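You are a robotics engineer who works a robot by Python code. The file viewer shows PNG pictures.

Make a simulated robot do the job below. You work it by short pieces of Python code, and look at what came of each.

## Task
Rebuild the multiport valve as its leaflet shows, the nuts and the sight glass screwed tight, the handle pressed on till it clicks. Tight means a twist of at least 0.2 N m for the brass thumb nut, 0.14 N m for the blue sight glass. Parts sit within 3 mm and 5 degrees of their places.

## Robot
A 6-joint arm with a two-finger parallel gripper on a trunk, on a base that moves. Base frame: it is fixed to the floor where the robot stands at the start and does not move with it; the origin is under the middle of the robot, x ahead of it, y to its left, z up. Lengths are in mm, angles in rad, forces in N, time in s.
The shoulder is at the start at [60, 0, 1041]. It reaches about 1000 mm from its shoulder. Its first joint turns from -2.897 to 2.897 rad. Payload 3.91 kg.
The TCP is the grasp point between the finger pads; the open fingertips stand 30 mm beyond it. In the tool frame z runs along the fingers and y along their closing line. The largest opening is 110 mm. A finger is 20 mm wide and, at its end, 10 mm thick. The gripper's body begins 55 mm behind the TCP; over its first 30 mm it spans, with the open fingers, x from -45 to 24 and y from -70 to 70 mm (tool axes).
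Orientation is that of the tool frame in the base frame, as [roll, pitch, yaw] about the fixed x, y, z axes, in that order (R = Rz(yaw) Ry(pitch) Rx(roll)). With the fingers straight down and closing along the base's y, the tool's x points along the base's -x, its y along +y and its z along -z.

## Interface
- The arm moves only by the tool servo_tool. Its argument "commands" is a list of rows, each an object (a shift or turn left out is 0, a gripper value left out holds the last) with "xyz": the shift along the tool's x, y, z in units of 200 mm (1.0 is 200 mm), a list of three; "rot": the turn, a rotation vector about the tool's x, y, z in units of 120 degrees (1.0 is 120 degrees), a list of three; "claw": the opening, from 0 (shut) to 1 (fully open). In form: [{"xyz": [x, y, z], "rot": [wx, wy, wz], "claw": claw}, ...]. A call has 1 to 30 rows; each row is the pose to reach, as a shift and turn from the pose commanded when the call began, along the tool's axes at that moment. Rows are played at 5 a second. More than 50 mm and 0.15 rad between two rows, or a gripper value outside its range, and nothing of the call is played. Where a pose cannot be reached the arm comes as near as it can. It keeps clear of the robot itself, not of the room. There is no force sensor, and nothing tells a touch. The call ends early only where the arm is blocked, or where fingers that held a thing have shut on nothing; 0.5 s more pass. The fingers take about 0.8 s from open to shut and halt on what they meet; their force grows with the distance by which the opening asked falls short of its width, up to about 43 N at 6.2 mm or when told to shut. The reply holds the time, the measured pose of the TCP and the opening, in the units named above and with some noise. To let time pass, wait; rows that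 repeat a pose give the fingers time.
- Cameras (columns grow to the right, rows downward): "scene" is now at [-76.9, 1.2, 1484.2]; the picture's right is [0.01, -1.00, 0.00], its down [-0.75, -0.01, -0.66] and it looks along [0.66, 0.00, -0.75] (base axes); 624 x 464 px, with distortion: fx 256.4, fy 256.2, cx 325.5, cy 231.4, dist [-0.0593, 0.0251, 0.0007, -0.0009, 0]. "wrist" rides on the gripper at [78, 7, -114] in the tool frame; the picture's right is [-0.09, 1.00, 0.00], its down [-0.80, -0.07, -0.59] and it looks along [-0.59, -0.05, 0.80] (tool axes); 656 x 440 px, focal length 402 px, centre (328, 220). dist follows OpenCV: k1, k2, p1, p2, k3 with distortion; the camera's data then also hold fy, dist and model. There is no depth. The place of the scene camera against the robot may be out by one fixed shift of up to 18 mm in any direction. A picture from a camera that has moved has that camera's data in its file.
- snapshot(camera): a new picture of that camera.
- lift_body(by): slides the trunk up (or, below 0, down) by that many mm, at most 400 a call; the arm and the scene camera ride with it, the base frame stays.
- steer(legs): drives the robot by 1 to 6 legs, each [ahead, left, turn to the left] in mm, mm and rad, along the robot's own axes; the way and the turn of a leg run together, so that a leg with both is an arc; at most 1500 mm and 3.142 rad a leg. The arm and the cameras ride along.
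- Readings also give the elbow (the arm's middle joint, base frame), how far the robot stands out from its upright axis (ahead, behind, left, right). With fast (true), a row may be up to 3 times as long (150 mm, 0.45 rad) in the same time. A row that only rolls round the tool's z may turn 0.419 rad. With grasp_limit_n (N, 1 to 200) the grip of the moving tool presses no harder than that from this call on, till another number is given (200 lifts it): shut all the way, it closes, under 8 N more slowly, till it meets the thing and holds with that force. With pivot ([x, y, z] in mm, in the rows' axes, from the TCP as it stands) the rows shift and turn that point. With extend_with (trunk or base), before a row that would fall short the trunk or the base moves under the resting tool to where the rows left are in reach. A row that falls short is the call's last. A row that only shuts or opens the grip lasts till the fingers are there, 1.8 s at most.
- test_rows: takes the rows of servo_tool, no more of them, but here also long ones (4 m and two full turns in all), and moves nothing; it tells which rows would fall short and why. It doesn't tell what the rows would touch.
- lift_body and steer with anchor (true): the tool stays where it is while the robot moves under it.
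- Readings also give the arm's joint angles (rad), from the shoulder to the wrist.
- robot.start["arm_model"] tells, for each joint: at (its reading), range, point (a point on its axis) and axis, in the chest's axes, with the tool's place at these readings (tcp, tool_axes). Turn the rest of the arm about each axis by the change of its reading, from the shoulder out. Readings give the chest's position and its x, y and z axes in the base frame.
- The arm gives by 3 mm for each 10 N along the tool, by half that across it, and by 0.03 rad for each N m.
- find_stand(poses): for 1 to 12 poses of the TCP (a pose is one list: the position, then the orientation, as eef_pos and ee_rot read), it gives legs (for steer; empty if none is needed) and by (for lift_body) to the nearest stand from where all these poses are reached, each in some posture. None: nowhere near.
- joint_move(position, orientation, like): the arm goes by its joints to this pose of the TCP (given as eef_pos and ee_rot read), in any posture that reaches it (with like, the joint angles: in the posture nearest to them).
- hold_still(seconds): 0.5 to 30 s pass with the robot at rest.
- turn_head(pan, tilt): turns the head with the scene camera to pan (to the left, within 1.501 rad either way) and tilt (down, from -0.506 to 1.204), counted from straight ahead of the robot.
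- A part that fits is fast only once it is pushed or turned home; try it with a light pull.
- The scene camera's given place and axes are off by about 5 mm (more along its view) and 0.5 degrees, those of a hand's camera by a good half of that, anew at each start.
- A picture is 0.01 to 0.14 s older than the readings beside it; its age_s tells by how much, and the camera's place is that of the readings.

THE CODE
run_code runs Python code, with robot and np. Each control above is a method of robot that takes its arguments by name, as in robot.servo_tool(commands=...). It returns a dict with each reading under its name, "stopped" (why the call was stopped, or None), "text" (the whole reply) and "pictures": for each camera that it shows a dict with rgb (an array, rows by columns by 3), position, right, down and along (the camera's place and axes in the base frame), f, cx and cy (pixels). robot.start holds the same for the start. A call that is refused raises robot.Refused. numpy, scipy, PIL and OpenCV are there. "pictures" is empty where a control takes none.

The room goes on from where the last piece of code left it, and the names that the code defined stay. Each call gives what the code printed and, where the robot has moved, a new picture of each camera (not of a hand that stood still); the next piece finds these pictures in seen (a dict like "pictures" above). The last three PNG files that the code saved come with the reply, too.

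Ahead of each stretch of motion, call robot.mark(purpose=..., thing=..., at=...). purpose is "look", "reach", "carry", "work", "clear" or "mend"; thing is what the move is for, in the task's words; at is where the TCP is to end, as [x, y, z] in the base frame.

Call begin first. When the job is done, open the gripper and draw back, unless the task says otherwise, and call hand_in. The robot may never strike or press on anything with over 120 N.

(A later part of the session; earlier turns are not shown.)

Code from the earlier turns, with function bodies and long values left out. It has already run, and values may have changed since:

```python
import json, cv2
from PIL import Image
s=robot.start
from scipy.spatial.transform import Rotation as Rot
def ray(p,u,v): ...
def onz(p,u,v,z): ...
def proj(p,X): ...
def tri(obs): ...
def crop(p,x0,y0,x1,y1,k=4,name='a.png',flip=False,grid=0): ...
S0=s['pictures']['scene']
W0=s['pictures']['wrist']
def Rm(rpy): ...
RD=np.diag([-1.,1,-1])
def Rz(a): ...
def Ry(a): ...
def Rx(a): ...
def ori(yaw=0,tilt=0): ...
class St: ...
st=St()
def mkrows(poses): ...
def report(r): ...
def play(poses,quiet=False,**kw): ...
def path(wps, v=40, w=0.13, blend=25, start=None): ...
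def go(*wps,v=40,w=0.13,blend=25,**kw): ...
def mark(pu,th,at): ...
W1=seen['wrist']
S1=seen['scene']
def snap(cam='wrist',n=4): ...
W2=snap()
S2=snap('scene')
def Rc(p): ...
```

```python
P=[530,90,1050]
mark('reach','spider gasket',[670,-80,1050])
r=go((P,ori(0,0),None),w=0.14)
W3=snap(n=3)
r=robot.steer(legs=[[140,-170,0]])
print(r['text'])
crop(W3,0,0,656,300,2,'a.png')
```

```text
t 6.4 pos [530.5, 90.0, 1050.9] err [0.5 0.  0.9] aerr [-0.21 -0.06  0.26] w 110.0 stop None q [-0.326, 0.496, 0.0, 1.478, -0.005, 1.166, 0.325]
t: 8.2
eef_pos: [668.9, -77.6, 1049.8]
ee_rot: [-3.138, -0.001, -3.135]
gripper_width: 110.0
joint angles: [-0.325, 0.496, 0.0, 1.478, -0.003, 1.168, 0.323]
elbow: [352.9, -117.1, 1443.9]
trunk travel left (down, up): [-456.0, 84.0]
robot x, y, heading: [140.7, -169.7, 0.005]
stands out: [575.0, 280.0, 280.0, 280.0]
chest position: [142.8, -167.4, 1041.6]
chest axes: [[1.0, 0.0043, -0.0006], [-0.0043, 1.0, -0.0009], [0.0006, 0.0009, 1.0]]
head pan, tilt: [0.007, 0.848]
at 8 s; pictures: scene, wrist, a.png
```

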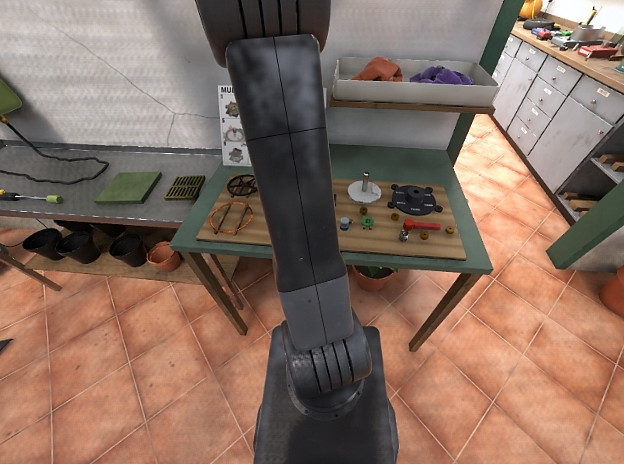

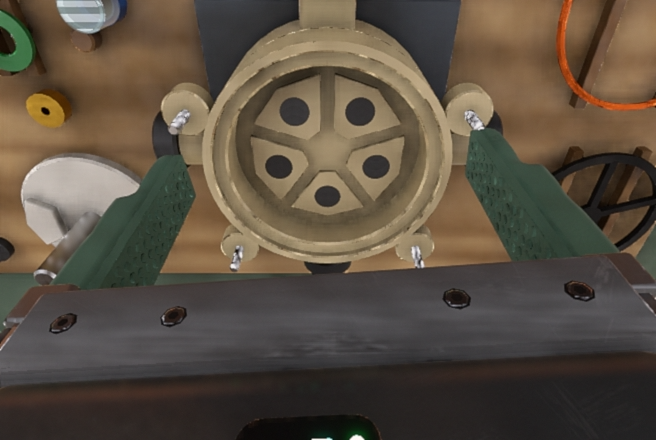

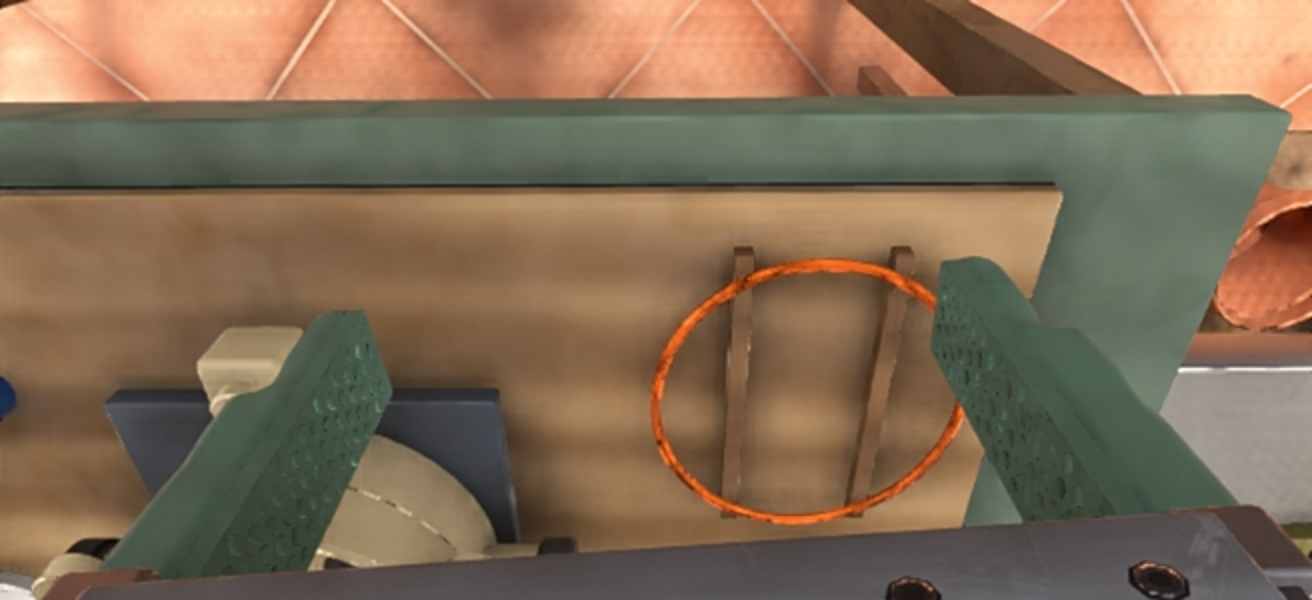

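```python
r_st=r
W4=snap();S4=snap('scene')
# commanded pose rides with the base: take its motion from the hand camera's poses
dR=Rc(W4)@Rc(W3).T
print(Rot.from_matrix(dR).as_rotvec(), W4['position']-W3['position'])
print((RD.T@(W3['position']-[530,90,1050])).round(2), Rot.from_matrix(RD.T@Rc(W3)).as_euler('xyz',degrees=True).round(2))
print(S0['position'],S1['position'],S2['position'],S4['position'],S2['right'],S4['right'])
crop(W4,150,10,510,280,4,'a.png',grid=10)
crop(S4,320,40,520,280,5,'b.png',grid=10)
crop(W4,0,0,220,300,4,'c.png',grid=10)
```

```text
[0.00032951 0.00171223 0.00210656] [ 140.4 -168.4   -0.7]
[  78.5    7.3 -115.5] [-36.57  -0.27  94.79]
[-7.6900e+01  1.2000e+00  1.4842e+03] [-7.7000e+01  8.0000e-01  1.4842e+03] [-7.5200e+01  1.1000e+00  1.4843e+03] [  65.3 -167.  1484.2] [ 7.1e-03 -1.0e+00  3.0e-04] [ 1.150e-02 -9.999e-01  9.000e-04]
at 8 s; pictures: a.png, b.png, c.png
```

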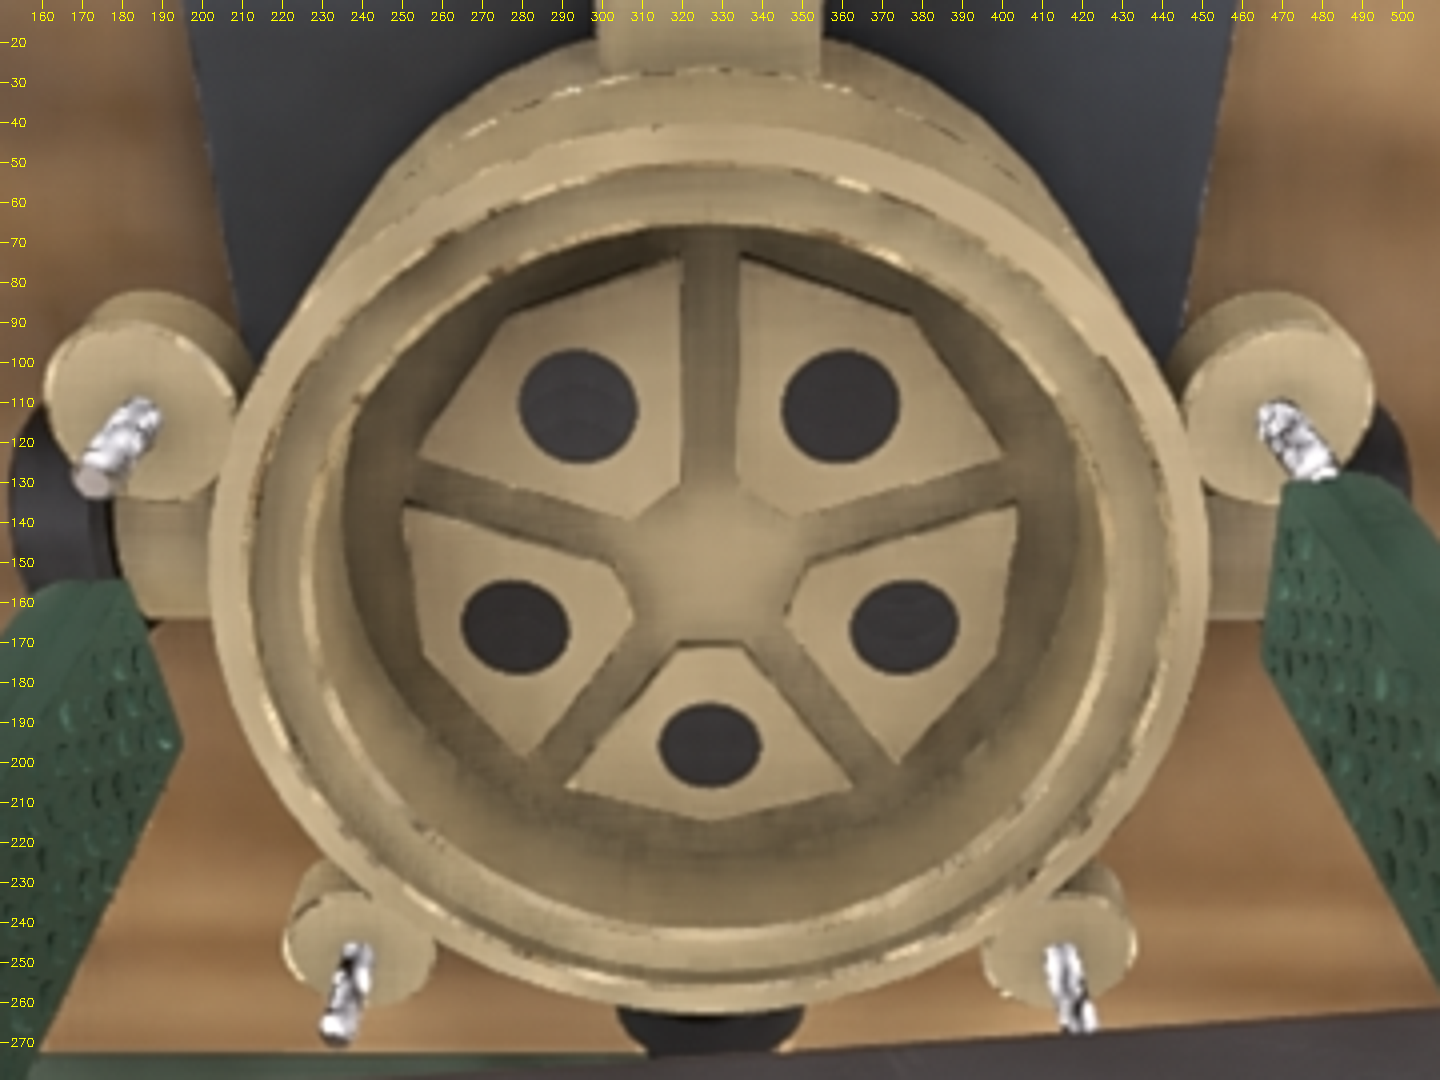

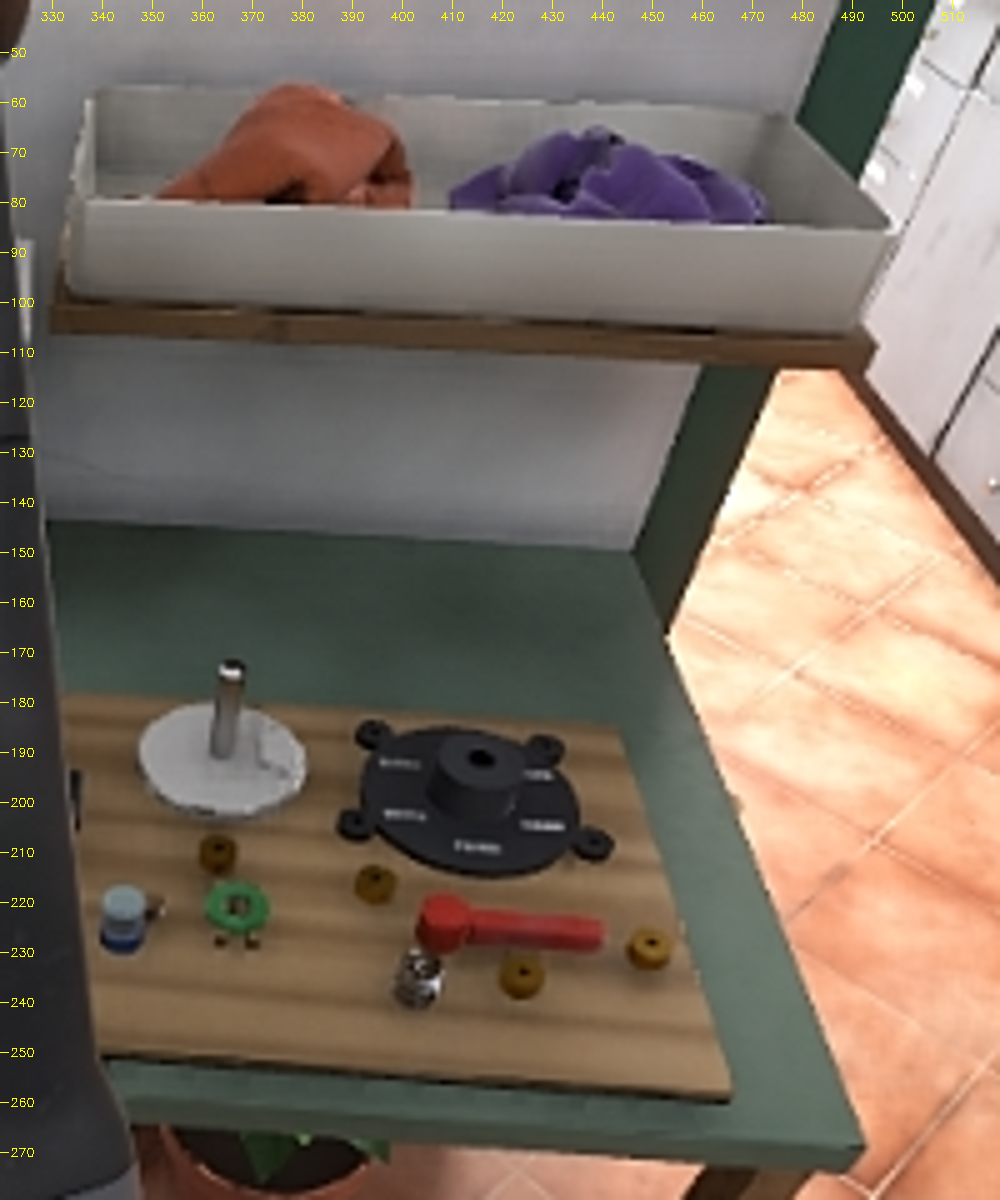

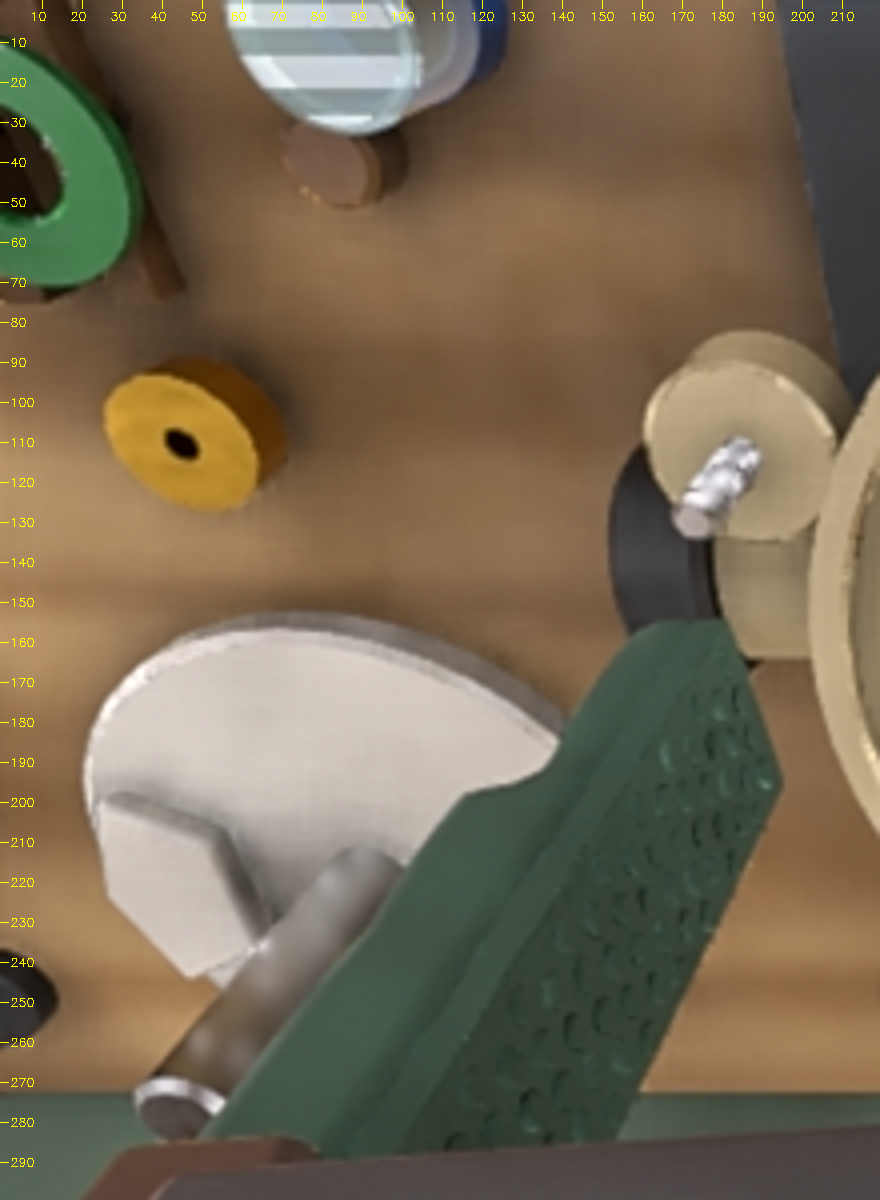

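```python
Mp=np.array([78.2,6.8,-114.2]); MR=Rot.from_euler('xyz',[-36.45,0,95.0],degrees=True).as_matrix()
def cam(P,R,mp=None,mR=None,rgb=None):
    mp=Mp if mp is None else mp; mR=MR if mR is None else mR
    C=R@mR
    return dict(position=np.array(P)+R@mp,right=C[:,0],down=C[:,1],along=C[:,2],f=401.5,cx=327.5,cy=219.5,rgb=rgb)
T0=cam([0,0,0],np.eye(3))
print(proj(T0,[[10,55,30],[-10,55,30],[10,-55,30],[-10,-55,30],[10,65,30],[10,-65,30],[0,0,0],[0,0,30]]))
crop(W4,440,110,560,280,7,'a.png',grid=10)
crop(W4,90,130,210,300,7,'b.png',grid=10)
def blob(p,u,v,r=18,th=None):
    g=p['rgb'].astype(float).mean(2); x0,y0=int(u-r),int(v-r)
    c=cv2.resize(g[y0:y0+2*r+1,x0:x0+2*r+1],None,fx=8,fy=8,interpolation=cv2.INTER_CUBIC)
    cu,cv_=int((u-x0+.5)*8),int((v-y0+.5)*8)
    th=(c[cv_,cu]+np.percentile(c,70))/2 if th is None else th
    n,l=cv2.connectedComponents((c<th).astype(np.uint8)); ys,xs=np.nonzero(l==l[cv_,cu])
    return (xs.mean()+.5)/8-.5+x0,(ys.mean()+.5)/8-.5+y0
ports4=[blob(W4,*a) for a in[(294,111),(360,111),(375,166),(327,196),(278,166)]]
ports1=[blob(W1,*a,r=11) for a in[(245,128),(282,127.5),(296,151),(270.5,164.5),(240,152)]]
for a,b in zip(ports4,ports1): print(tri([(W4,*a),(W1,*b)]))
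for a,b in[((184.5,112),(185,141)),((469,113),(337,137.5)),((239,247),(222.5,195)),((414.5,247),(321.5,193))]: print('lug',tri([(W4,*a),(W1,*b)]))
print('nut',tri([(W4,44.7,110.5),(W1,92.3,116)]))
print('shelf',tri([(S4,330,106),(S2,376.5,89.5)]),tri([(S4,498,85),(S2,528,70)]))
```

```text
[[468.31102918 129.72823922]
 [462.47539376 174.97465505]
 [187.53805112 152.33825807]
 [201.28783894 194.5194442 ]
 [494.87016127 127.58949181]
 [163.00405502 154.3139258 ]
 [327.62017909 205.8482682 ]
 [327.60234637 163.87016188]]
(array([ 685.79493822, -101.32553949,  918.60403863]), [0.3, 0.3])
(array([689.42329741, -59.69476485, 918.10916911]), [0.23, 0.23])
(array([730.3353378 , -50.05070851, 917.62100608]), [0.21, 0.21])
(array([752.23706617, -85.85556682, 917.49249406]), [0.2, 0.2])
(array([ 724.61616541, -117.43886022,  918.23495497]), [0.34, 0.34])
lug (array([ 671.34781998, -160.23318365,  944.77912328]), [0.31, 0.31])
lug (array([685.28218639,   1.08328309, 943.6436282 ]), [0.01, 0.01])
lug (array([ 774.7206405 , -151.51673215,  942.68741954]), [0.24, 0.24])
lug (array([783.92394219, -24.99789956, 943.79870953]), [0.38, 0.38])
nut (array([ 685.96364731, -290.16711853,  877.85648577]), [0.67, 0.67])
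shelf (array([ 885.66973843, -172.05423294, 1149.88457343]), [0.47, 0.47]) (array([ 868.51132508, -661.30849273, 1225.67471711]), [0.3, 0.3])
at 8 s; pictures: a.png, b.png
```

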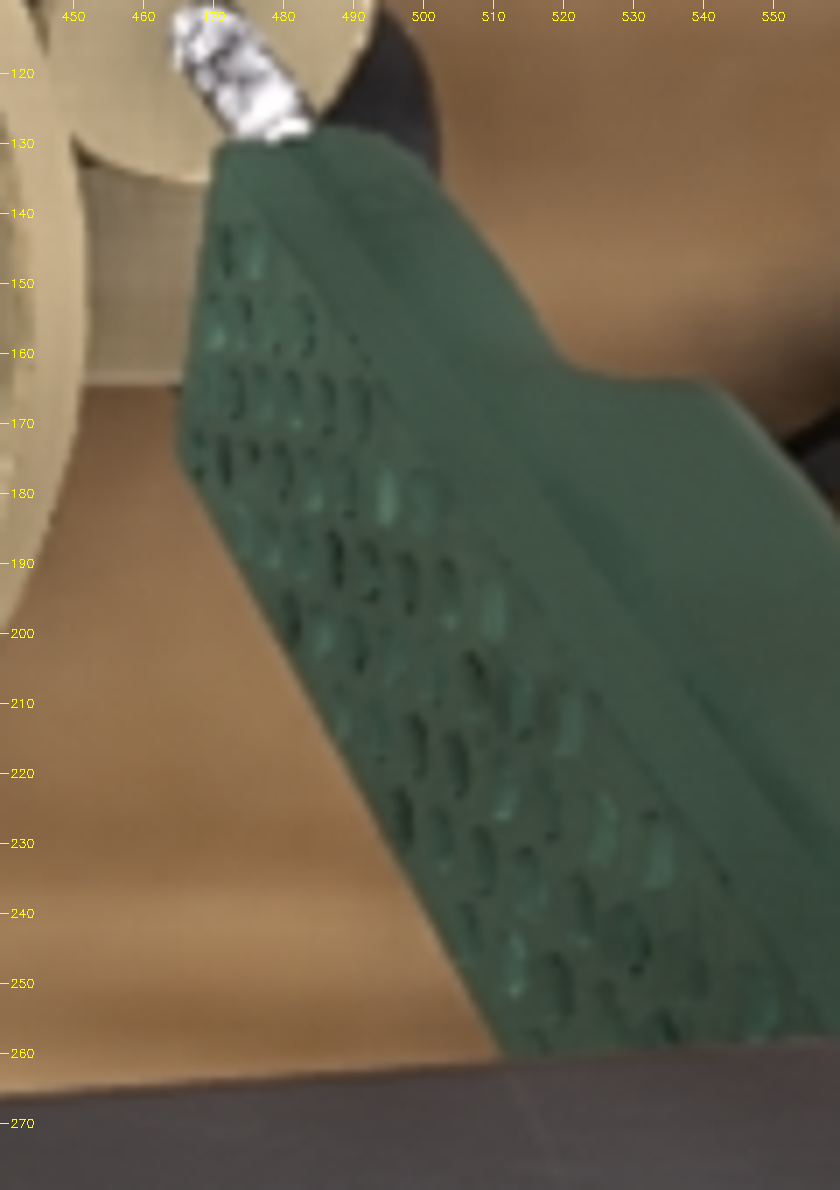

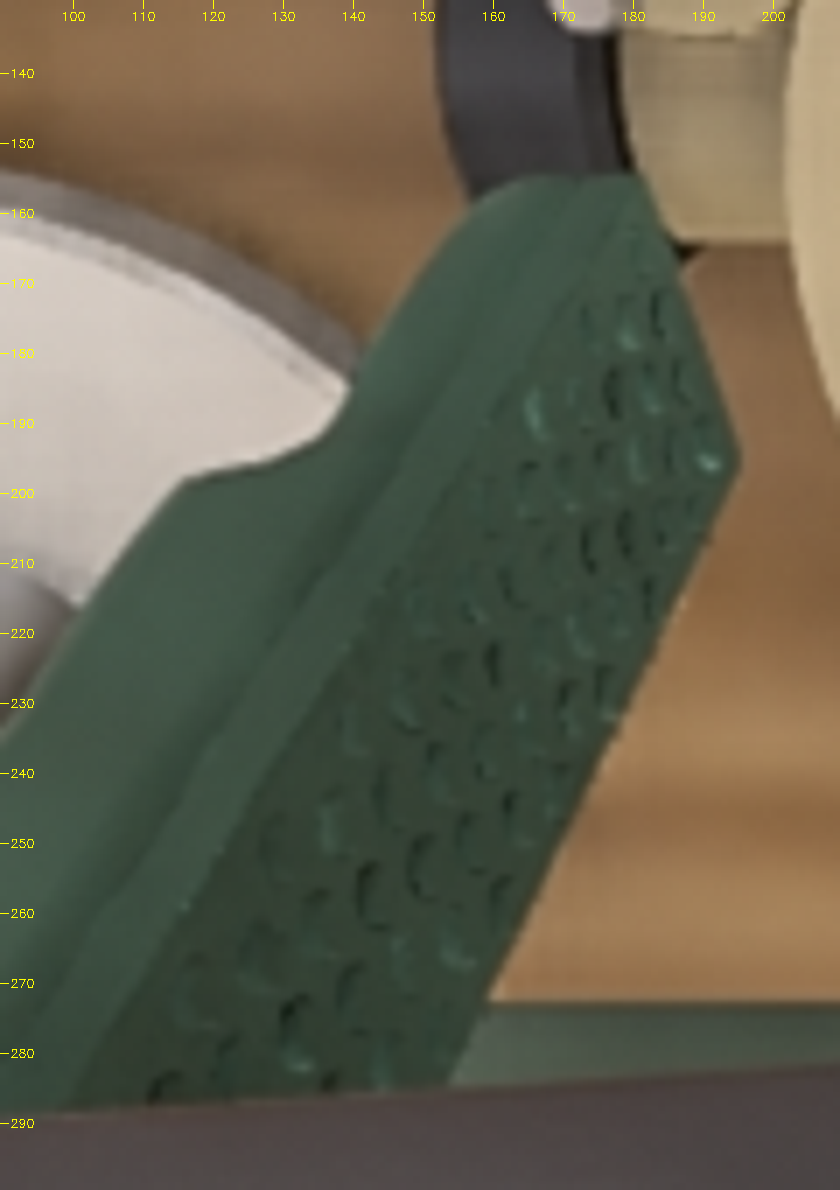

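```python
st.p=np.array([670,-76.8,1050.]); st.R=ori(0.25); W4['cmdp']=st.p.copy(); W4['cmdR']=st.R.copy()
W4['tcp']=np.array(r_st['eef_pos']);W4['R']=Rm(r_st['ee_rot'])
V={'W4':W4}
def look(name,n=4):
    p=snap(n=n); p['tcp']=np.array(st.last['eef_pos']); p['R']=Rm(st.last['ee_rot']); p['w']=st.last['gripper_width']; p['q']=st.last['joint angles']; p['chest']=st.last['chest position']
    R=Rc(p)@MR.T; P=p['position']-R@Mp
    print(name,'cam-derived err',(P-st.p).round(1),np.degrees(Rot.from_matrix(R@st.R.T).as_rotvec()).round(2),'chest',p['chest'])
    V[name]=p; return p
P=[782,143,965]
mark('reach','spider gasket',[790,143,898])
go(([760,100,1025],ori(-4),None),(P,ori(-5),None),blend=50)
W5=look('W5')
crop(W5,170,0,490,280,4,'a.png',grid=10)
```

```text
t 10.1 pos [783.4, 141.8, 964.0] err [ 1.4 -1.2 -1. ] aerr [-0.49  0.04  0.04] w 110.0 stop None q [-0.586, 0.969, 0.0, 0.908, -0.007, 1.269, 0.677]
W5 cam-derived err [ 1.9 -1.6 -1.5] [-0.52  0.11  0.12] chest [144.0, -167.8, 1041.8]
at 10 s; pictures: scene, wrist, a.png
```

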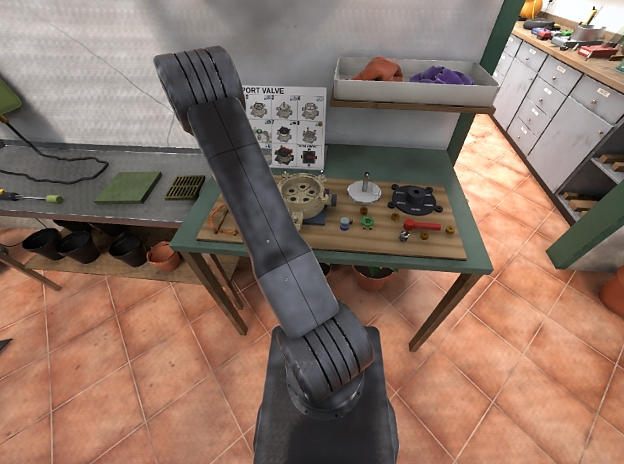

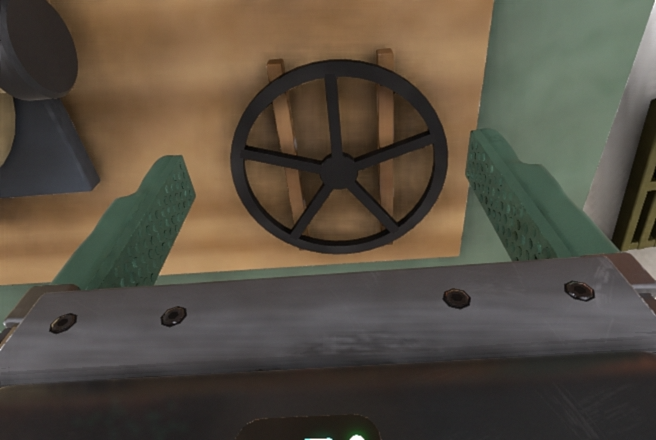

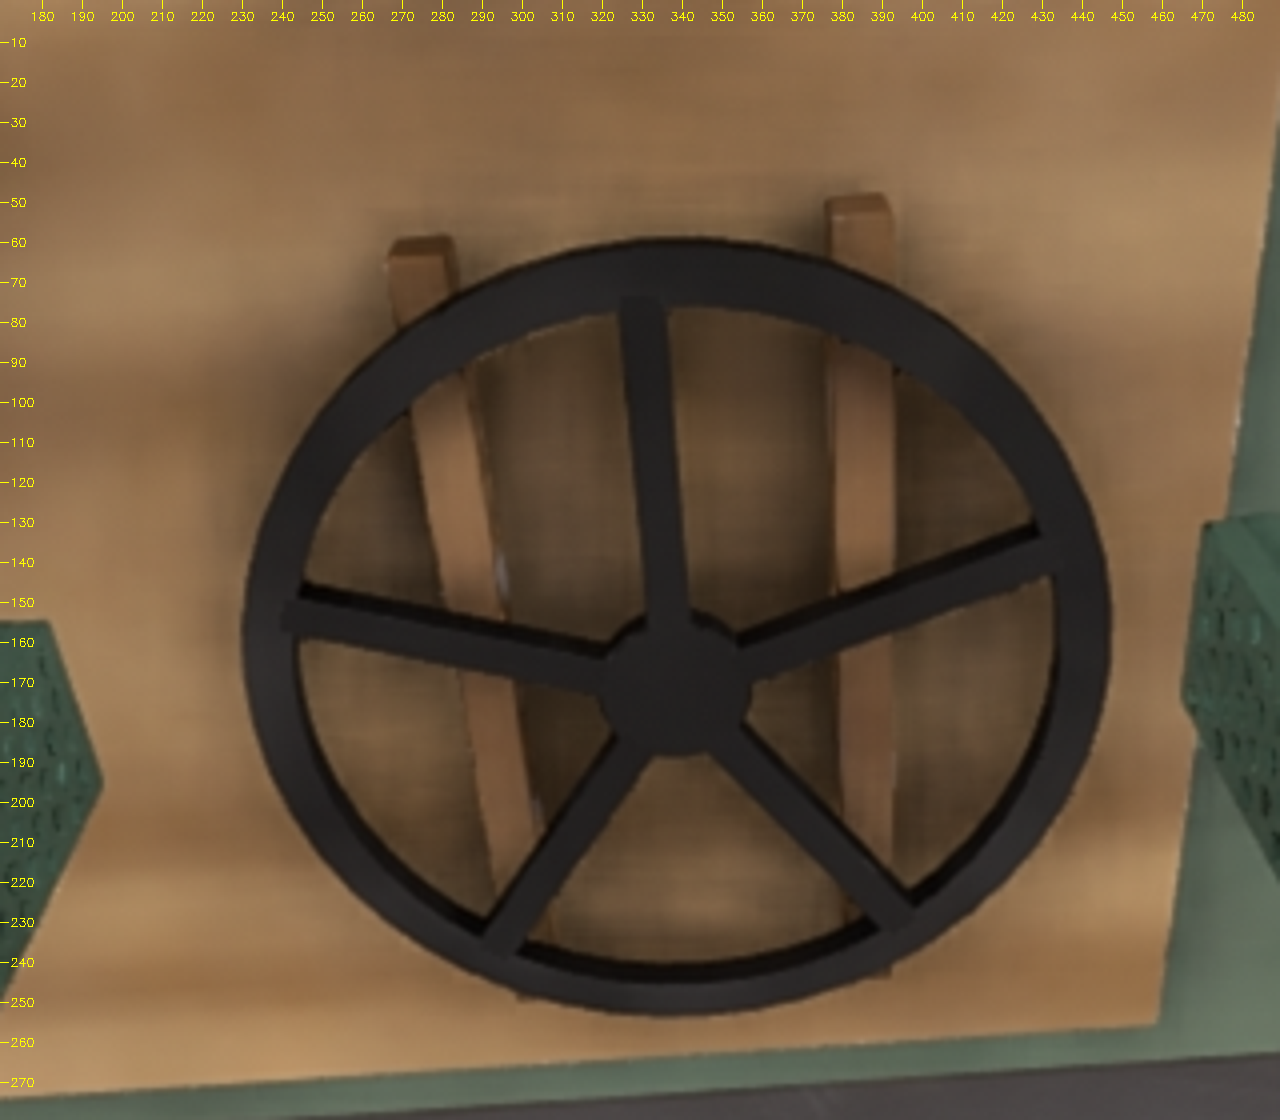

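```python
X,e=tri([(W5,338.3,172),(W1,437.5,159)]);print(X,e)
print(tri([(W5,330,75),(W1,447,132.5)]),tri([(W5,242,153.5),(W1,405.5,152)]),tri([(W5,293,236),(W1,411,178.5)]))
print('rail',tri([(W5,273.5,62.7),(W1,426,125)]),tri([(W5,385,52),(W1,468.5,124)]))
for uv in[(338.3,172),(330,75),(242,153.5),(293,236),(394,229),(432,138),(229.7,157),(447.5,157)]: print(onz(W5,*uv,X[2]).round(1))
P=[788,142.5,916]
go((P,ori(-5),22),v=20)
W6=look('W6')
crop(W6,170,0,490,280,4,'a.png',grid=10)
```

```text
[822.19471924 140.53131093 871.83538616] [0.78, 0.78]
(array([766.46313316, 144.69580903, 873.49865945]), [0.11, 0.11]) (array([797.86972655,  91.18779489, 876.56756465]), [2.22, 2.22]) (array([860.39107567, 105.39027569, 875.78691108]), [1.81, 1.81])
rail (array([757.65128613, 117.14177203, 865.82907854]), [0.34, 0.34]) (array([762.3220401 , 173.42308233, 865.35864628]), [0.19, 0.19])
[822.8 139.9 871.8]
[767.  144.5 871.8]
[801.8  87.7 871.8]
[865.3 103.  871.8]
[870.3 168.8 871.8]
[810.2 194.3 871.8]
[802.7  80.1 871.8]
[823.5 202.7 871.8]
t 11.4 pos [788.4, 141.9, 916.9] err [ 0.4 -0.6  0.9] aerr [-0.32 -0.03  0.1 ] w 21.7 stop None q [-0.583, 1.033, 0.0, 0.925, -0.003, 1.185, 0.672]
W6 cam-derived err [ 1.2  0.1 -0.2] [-0.23 -0.02  0.14] chest [144.0, -167.8, 1041.8]
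at 11 s; pictures: scene, wrist, a.png
```

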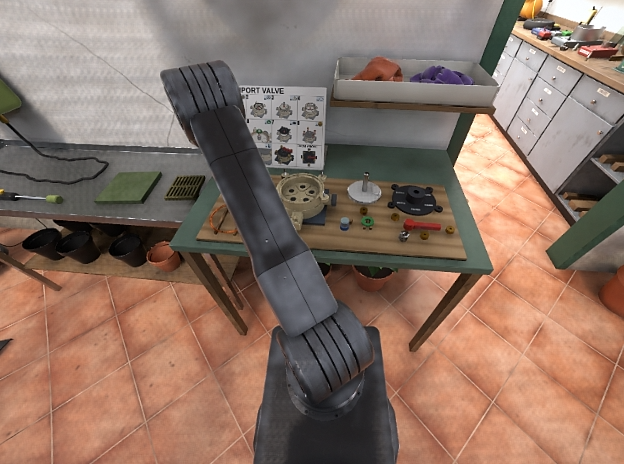

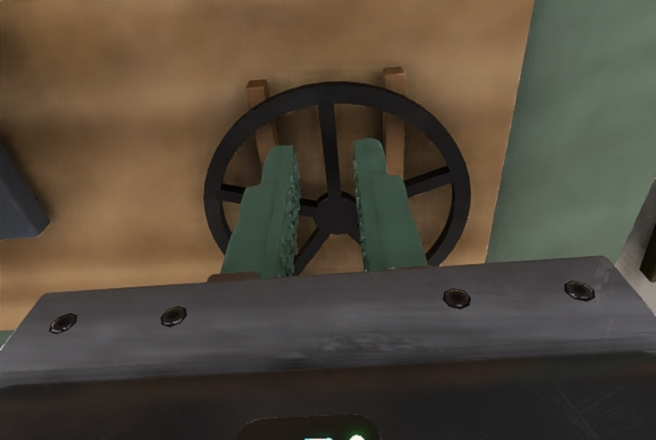

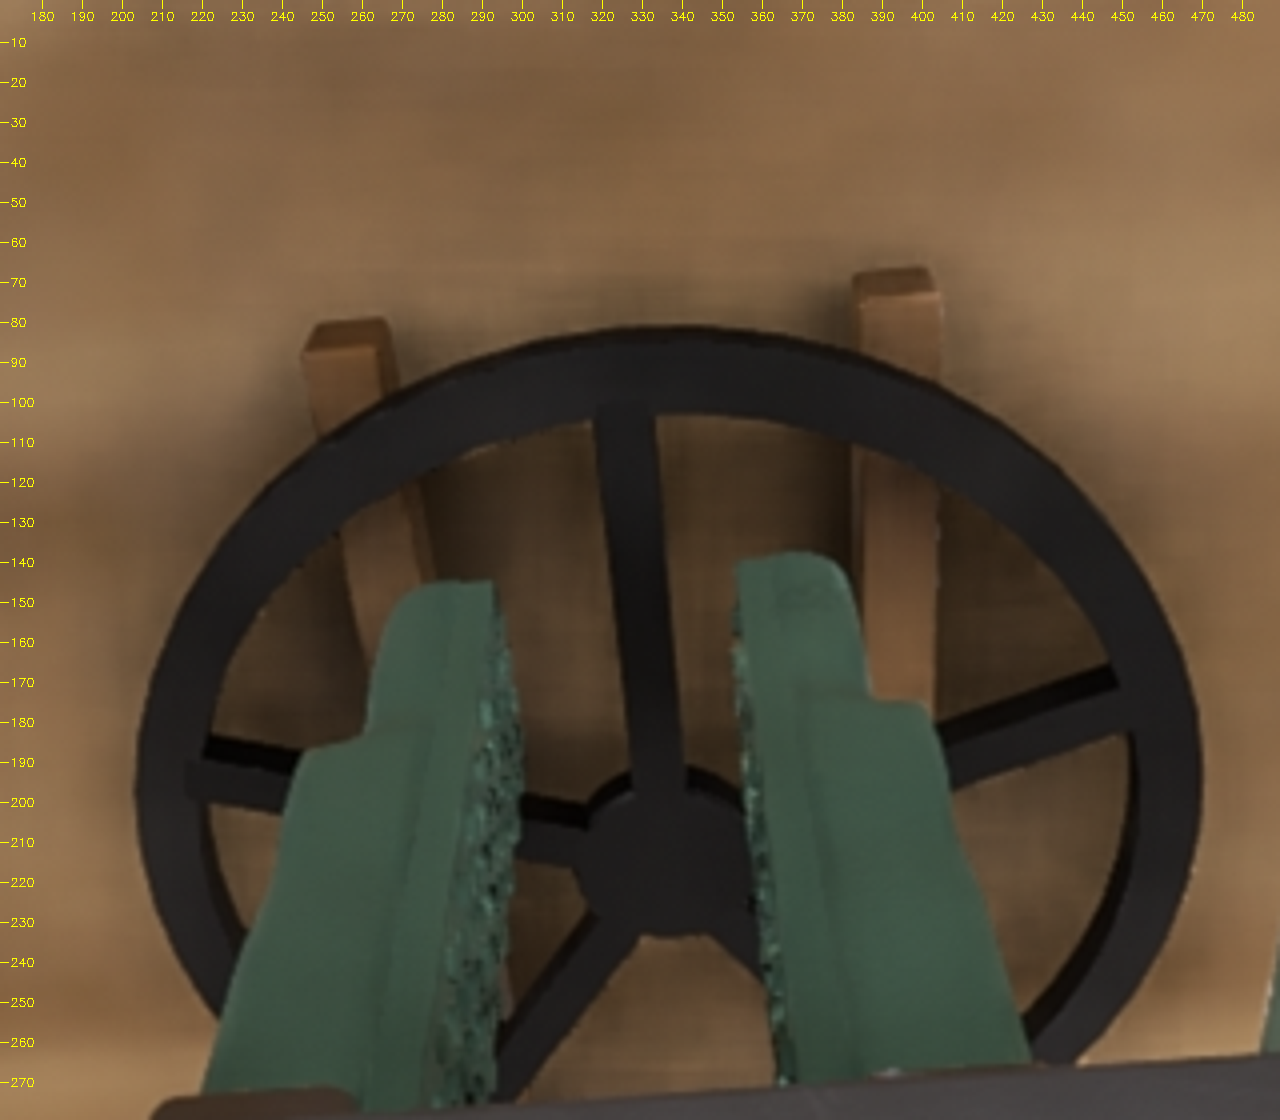

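```python
def tiles(items,name='a.png',r=14,k=10,cols=5,gam=0.7):
    T=[]
    for p,u,v,lab in items:
        im=cv2.copyMakeBorder(p['rgb'],60,60,60,60,cv2.BORDER_CONSTANT)
        x0,y0=int(round(u))-r,int(round(v))-r
        c=cv2.resize(im[y0+60:y0+61+2*r,x0+60:x0+61+2*r],None,fx=k,fy=k,interpolation=cv2.INTER_CUBIC)
        c=(255*(c/255.)**gam).astype(np.uint8)
        X,Y=int((u-x0+.5)*k),int((v-y0+.5)*k)
        cv2.drawMarker(c,(X,Y),(0,255,255),cv2.MARKER_CROSS,9,1); cv2.putText(c,'%s %.1f %.1f'%(lab,u,v),(3,14),0,0.45,(255,255,0),1)
        c[0,:]=255;c[:,0]=255;T.append(c)
    while len(T)%cols:T.append(T[0]*0)
    Image.fromarray(np.vstack([np.hstack(T[i:i+cols]) for i in range(0,len(T),cols)])).save(name)
for n,p,t,e in[('W0',W0,[421.6,120.6,1161.8],[-3.141,0.001,-3.142]),('W1',W1,[481.5,-0.1,1168.4],[-3.14,0.381,-3.137])]:
    V[n]=dict(p,tcp=np.array(t),R=Rm(e))
V['W3']=dict(W3,tcp=np.array([530.5,90,1050.9]),R=Rot.from_rotvec(np.radians([-.21,-.06,.26])).as_matrix()@RD)
O={}
for i in range(5): O['port%d'%i]={'W4':ports4[i],'W1':ports1[i]}
O['nutA']={'W4':blob(W4,44.7,110.5,8),'W1':blob(W1,92.3,116,5),'W0':blob(W0,45,271,4)}
O['railR']={'W5':(273.5,62.7),'W6':(254.5,86.5),'W1':(426,125),'W4':(576,152)}
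O['railL']={'W5':(385,52),'W6':(394.3,73.5),'W1':(468.5,124),'W4':(647,151)}
O['hub']={'W5':(338.3,172),'W6':(337,215.5),'W1':(437.5,159)}
O['spk']={'W5':(330.1,73.5),'W6':(325.6,100.3),'W1':(447,132)}
O['plFL']={'W1':(339.3,57),'W3':(249.5,199.5),'W0':(256,225.5)}
O['plFR']={'W1':(178,60.7),'W3':(52,201)}
O['orR']={'W0':(339,179),'W3':(371.5,126.5)}
O['orL']={'W0':(392,179),'W3':(451,126.5)}
O['bdFL']={'W0':(443.7,156.5),'W3':(530.5,94.5)}
O['bdRL']={'W5':(458.7,255.5)}
tiles([(V[w],*uv,n+' '+w) for n in O if n[:4] not in('port','nutA','bdRL') for w,uv in O[n].items()],r=12)
```

```text
at 11 s; pictures: a.png
```

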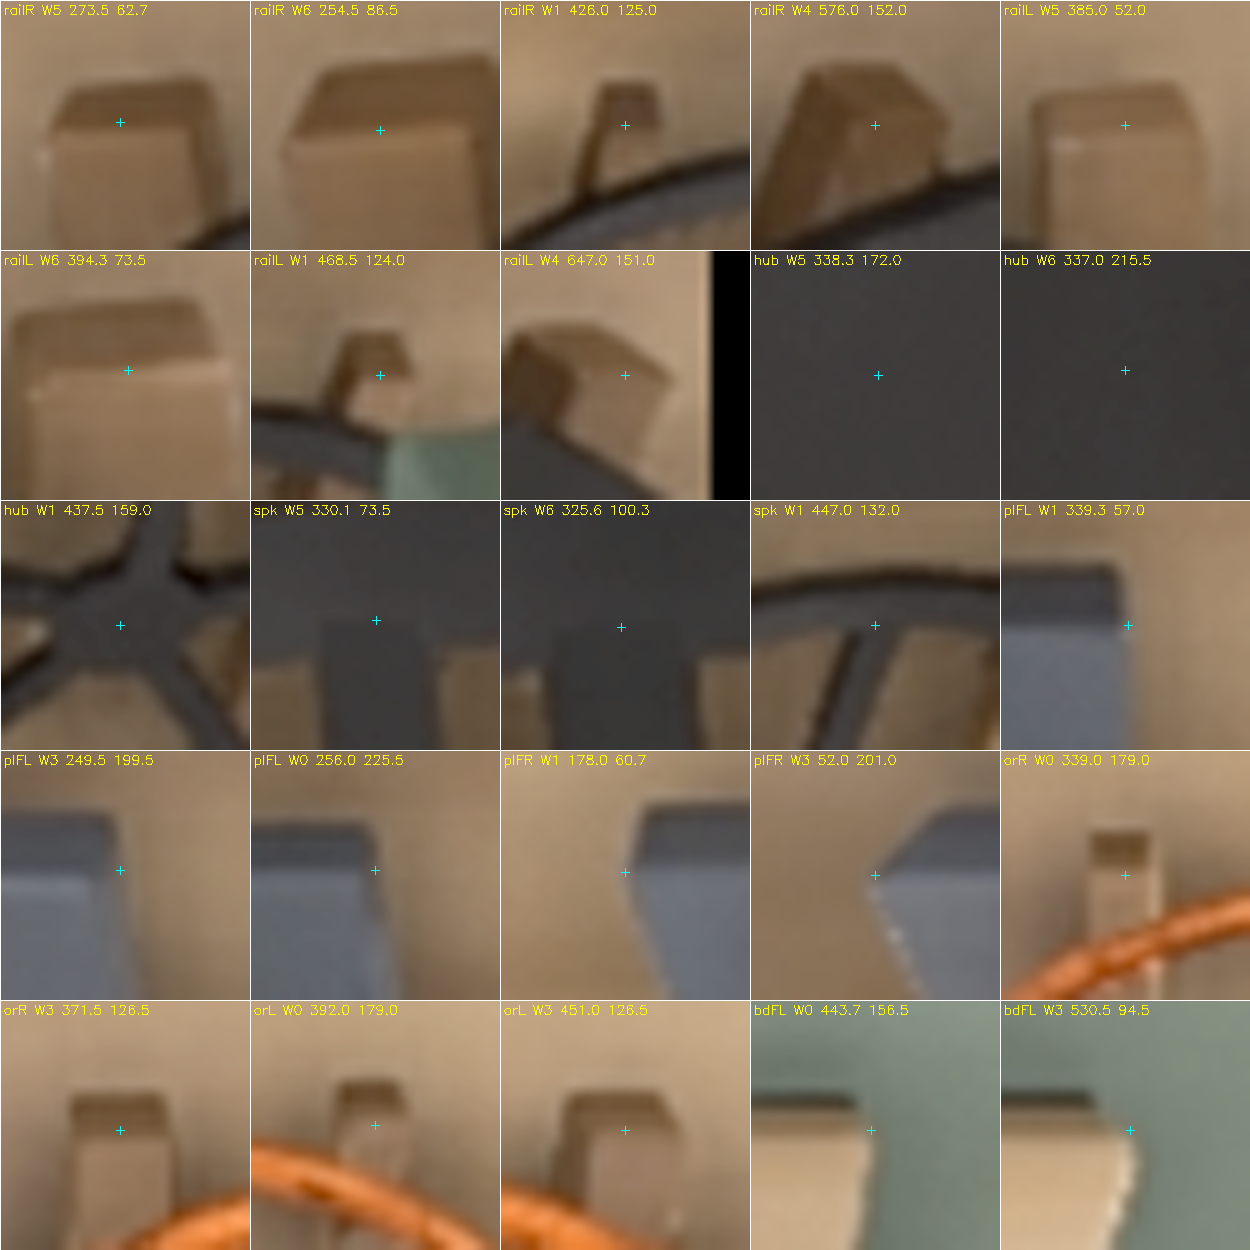

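```python
from scipy.optimize import least_squares
from scipy.ndimage import map_coordinates, gaussian_filter1d
O['railR']={'W5':(273.5,63.1),'W6':(254.5,86.6),'W1':(426.3,125.4),'W4':(578,152)}
O['railL']={'W5':(385,52.5),'W6':(394.5,73.7),'W1':(468.7,124.1),'W4':(647.2,151.5)}
O['spk']={'W5':(329.6,73.6),'W6':(325.4,100.3),'W1':(447,131.8)}
O['plFL']={'W1':(339.3,57),'W3':(249.8,199.7),'W0':(256,225.3)}
O['orR']={'W0':(339,178.3),'W3':(371.5,127)}
O['orL']={'W0':(392,178),'W3':(452,126.5)}
del O['bdRL']
FO=[((1,1,110),(470,130)),((-1,1,110),(464.5,175)),((1,-1,110),(181,154.5)),((-1,-1,110),(195.5,195.5)),((1,1,21.9),(353.7,139.8)),((1,-1,21.9),(293,144.7))]
def pj(p,X):
    X=np.atleast_2d(X)-p['position']; z=X@p['along']
    return np.stack([p['cx']+p['f']*(X@p['right'])/z,p['cy']+p['f']*(X@p['down'])/z],1)
def prior(p):
    R1=Rc(p)@MR.T; P1=p['position']-R1@Mp
    return (P1+p['tcp'])/2, Rot.from_matrix([R1,p['R']]).mean().as_matrix()
cal=St(); cal.mp=Mp.copy(); cal.mR=MR.copy()
C={};PT={};TP={}
def BA(verbose=True):
    vs=sorted({w for o in O.values() for w in o}); ns=list(O)
    pr={w:prior(V[w]) for w in vs}
    X0=np.array([PT[n] if n in PT else tri([(V[w],*uv) for w,uv in O[n].items()])[0] for n in ns])
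    def un(x):
        mp=Mp+x[:3]; mR=Rot.from_rotvec(x[3:6]/100).as_matrix()@MR
        tp={w:(pr[w][0]+x[9+6*i:12+6*i],Rot.from_rotvec(x[12+6*i:15+6*i]/100).as_matrix()@pr[w][1]) for i,w in enumerate(vs)}
        return mp,mR,tp,{w:cam(*tp[w],mp,mR,V[w]['rgb']) for w in vs},X0+x[9+6*len(vs):].reshape(-1,3)
    idx={w:[i for i,n in enumerate(ns) if w in O[n]] for w in vs}; uvs={w:np.array([O[ns[i]][w] for i in idx[w]]) for w in vs}
    def f(x):
        mp,mR,tp,cs,X=un(x); res=[x[:3]/2.5,x[3:6]/0.4,x[6:9]/[0.7,1.0,0.3]]
        t=cam([0,0,0],np.eye(3),mp,mR)
        res.append(((pj(t,np.array([[a*(10+x[6]),b*(w/2+x[7]),30+x[8]] for (a,b,w),_ in FO]))-[uv for _,uv in FO])/0.5).ravel())
        for i,w in enumerate(vs):
            res+=[x[9+6*i:12+6*i]/0.6,x[12+6*i:15+6*i]/0.2,((pj(cs[w],X[idx[w]])-uvs[w])/0.4).ravel()]
        return np.concatenate(res)
    so=least_squares(f,np.zeros(9+6*len(vs)+3*len(ns)),loss='soft_l1',f_scale=2)
    mp,mR,tp,cs,X=un(so.x); cal.mp,cal.mR=mp,mR; C.update(cs);TP.update(tp); PT.update(dict(zip(ns,X)))
    sd=np.sqrt(np.diag(np.linalg.inv(so.jac.T@so.jac)))
    print('cost',round(so.cost,1),'mount',so.x[:9].round(2),'sd',sd[:9].round(2))
    if verbose:
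        for i,w in enumerate(vs): print(w,so.x[9+6*i:15+6*i].round(2),'rms',np.sqrt(((pj(cs[w],X[idx[w]])-uvs[w])**2).mean()).round(2), 'vs cmd',(tp[w][0]-V[w]['cmdp']).round(1) if 'cmdp' in V[w] else '', np.degrees(Rot.from_matrix(tp[w][1]@V[w]['cmdR'].T).as_rotvec()).round(2) if 'cmdp' in V[w] else '')
        for n in ns: print(n,PT[n].round(1))
BA()
```

```text
cost 11.2 mount [-0.77  0.97  2.38 -0.07 -0.16  0.34 -0.25  0.8  -0.06] sd [0.47 0.36 0.62 0.2  0.24 0.15 0.11 0.17 0.3 ]
W0 [-0.06  0.24  0.02  0.08  0.01 -0.04] rms 0.18 vs cmd  
W1 [-0.35 -0.16  0.08  0.12  0.02 -0.01] rms 0.17 vs cmd  
W3 [-0.05 -0.48  0.09 -0.08 -0.01 -0.11] rms 0.13 vs cmd [ 0.2 -0.4  1.3] [-0.29 -0.09  0.17]
W4 [ 0.79  0.72 -0.15 -0.06 -0.07 -0.02] rms 0.11 vs cmd [ 0.3 -0.3  0.1] [-0.27 -0.02  0.09]
W5 [ 0.32 -0.12  0.23 -0.03 -0.04  0.07] rms 0.13 vs cmd [ 2.  -1.5 -1. ] [-0.52  0.05  0.12]
W6 [-0.59 -0.13 -0.28 -0.    0.05 -0.  ] rms 0.15 vs cmd [ 0.2 -0.4  0.1] [-0.28  0.    0.11]
port0 [685.7 -99.1 920.1]
port1 [689.4 -58.  919.7]
port2 [729.4 -48.6 919.7]
port3 [750.5 -83.8 920.2]
port4 [ 723.5 -114.9  920.4]
nutA [ 686.3 -286.3  878.4]
railR [758.5 118.6 868.1]
railL [763.1 173.9 868.1]
hub [822.4 141.2 874. ]
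spk [766.7 145.7 874.3]
plFL [643.   10.8 869. ]
plFR [ 625.5 -158.2  875.2]
orR [584.2 119.6 868.2]
orL [587.1 180.7 872.4]
bdFL [571.9 241.5 859.5]
at 11 s; pictures: none, as the robot has not moved
```

```python
def grip(w,**kw): return play([(st.p,st.R,w/110)],**kw)
def ccam(name):
    p=V[name]; P,R=prior(p); TP[name]=(P,R); C[name]=cam(P,R,cal.mp,cal.mR,p['rgb']); return C[name]
def tcam(name): return cam([0,0,0],np.eye(3),cal.mp,cal.mR,V[name]['rgb'])
def circ(c,r,z=None,n=90,a0=0,a1=360):
    a=np.radians(np.linspace(a0,a1,n)); return np.stack([c[0]+r*np.cos(a),c[1]+r*np.sin(a),np.full(n,c[2] if z is None else z)],1)
def over(p,curves,box=(170,0,490,280),k=4,name='a.png',gam=1.0):
    x0,y0,x1,y1=box
    crop((255*(p['rgb']/255.)**gam).astype(np.uint8),x0,y0,x1,y1,k,name,grid=10); c=np.array(Image.open(name))
    cols=[(0,255,255),(255,0,255),(0,255,0),(255,60,60),(80,120,255),(255,255,0)]
    for i,X in enumerate(curves):
        for u,v in (pj(p,np.array(X,float))-[x0,y0]+.5)*k-.5:
            if abs(u)<5000 and abs(v)<5000: cv2.circle(c,(int(round(u)),int(round(v))),1,cols[i%6],-1)
    Image.fromarray(c).save(name)
go(([795.3,143.9,900.2],ori(-4.7),None),v=10)
grip(0,grasp_limit_n=25)
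look('G0')
mark('carry','spider gasket',[689,-78.6,951])
go(([795.3,143.9,935],None,None),v=20)
look('G1')
crop(V['G0'],170,40,490,280,3,'a.png',grid=10);crop(V['G1'],170,40,490,280,3,'b.png',grid=10)
VC=np.mean([PT['port%d'%i] for i in range(5)],0);print(VC)
over(C['W4'],[circ(VC,62,917),circ(VC,62,941),circ(VC,70,945),circ(VC,75,945)],(150,10,510,280),4,'c.png')
```

```text
t 12.6 pos [796.3, 143.2, 900.3] err [ 1.  -0.7  0.1] aerr [-0.37  0.14  0.31] w 21.7 stop None q [-0.578, 1.072, 0.0, 0.894, -0.003, 1.18, 0.66]
t 14.3 pos [796.7, 142.6, 900.5] err [ 1.4 -1.3  0.3] aerr [-0.09  0.06  0.37] w 4.8 stop None q [-0.576, 1.07, 0.0, 0.897, -0.002, 1.175, 0.656]
G0 cam-derived err [ 1.7 -2.2 -0.1] [-0.11  0.02  0.36] chest [144.0, -167.8, 1041.8]
t 15.4 pos [795.8, 142.5, 936.7] err [ 0.5 -1.4  1.7] aerr [-0.02  0.17  0.37] w 4.8 stop None q [-0.576, 1.025, 0.0, 0.88, 0.0, 1.237, 0.656]
G1 cam-derived err [ 1.1 -1.7  0.2] [-0.14  0.03  0.26] chest [144.0, -167.8, 1041.8]
[715.69354087 -80.90155561 920.00284061]
at 15 s; pictures: scene, wrist, a.png, b.png, c.png
```

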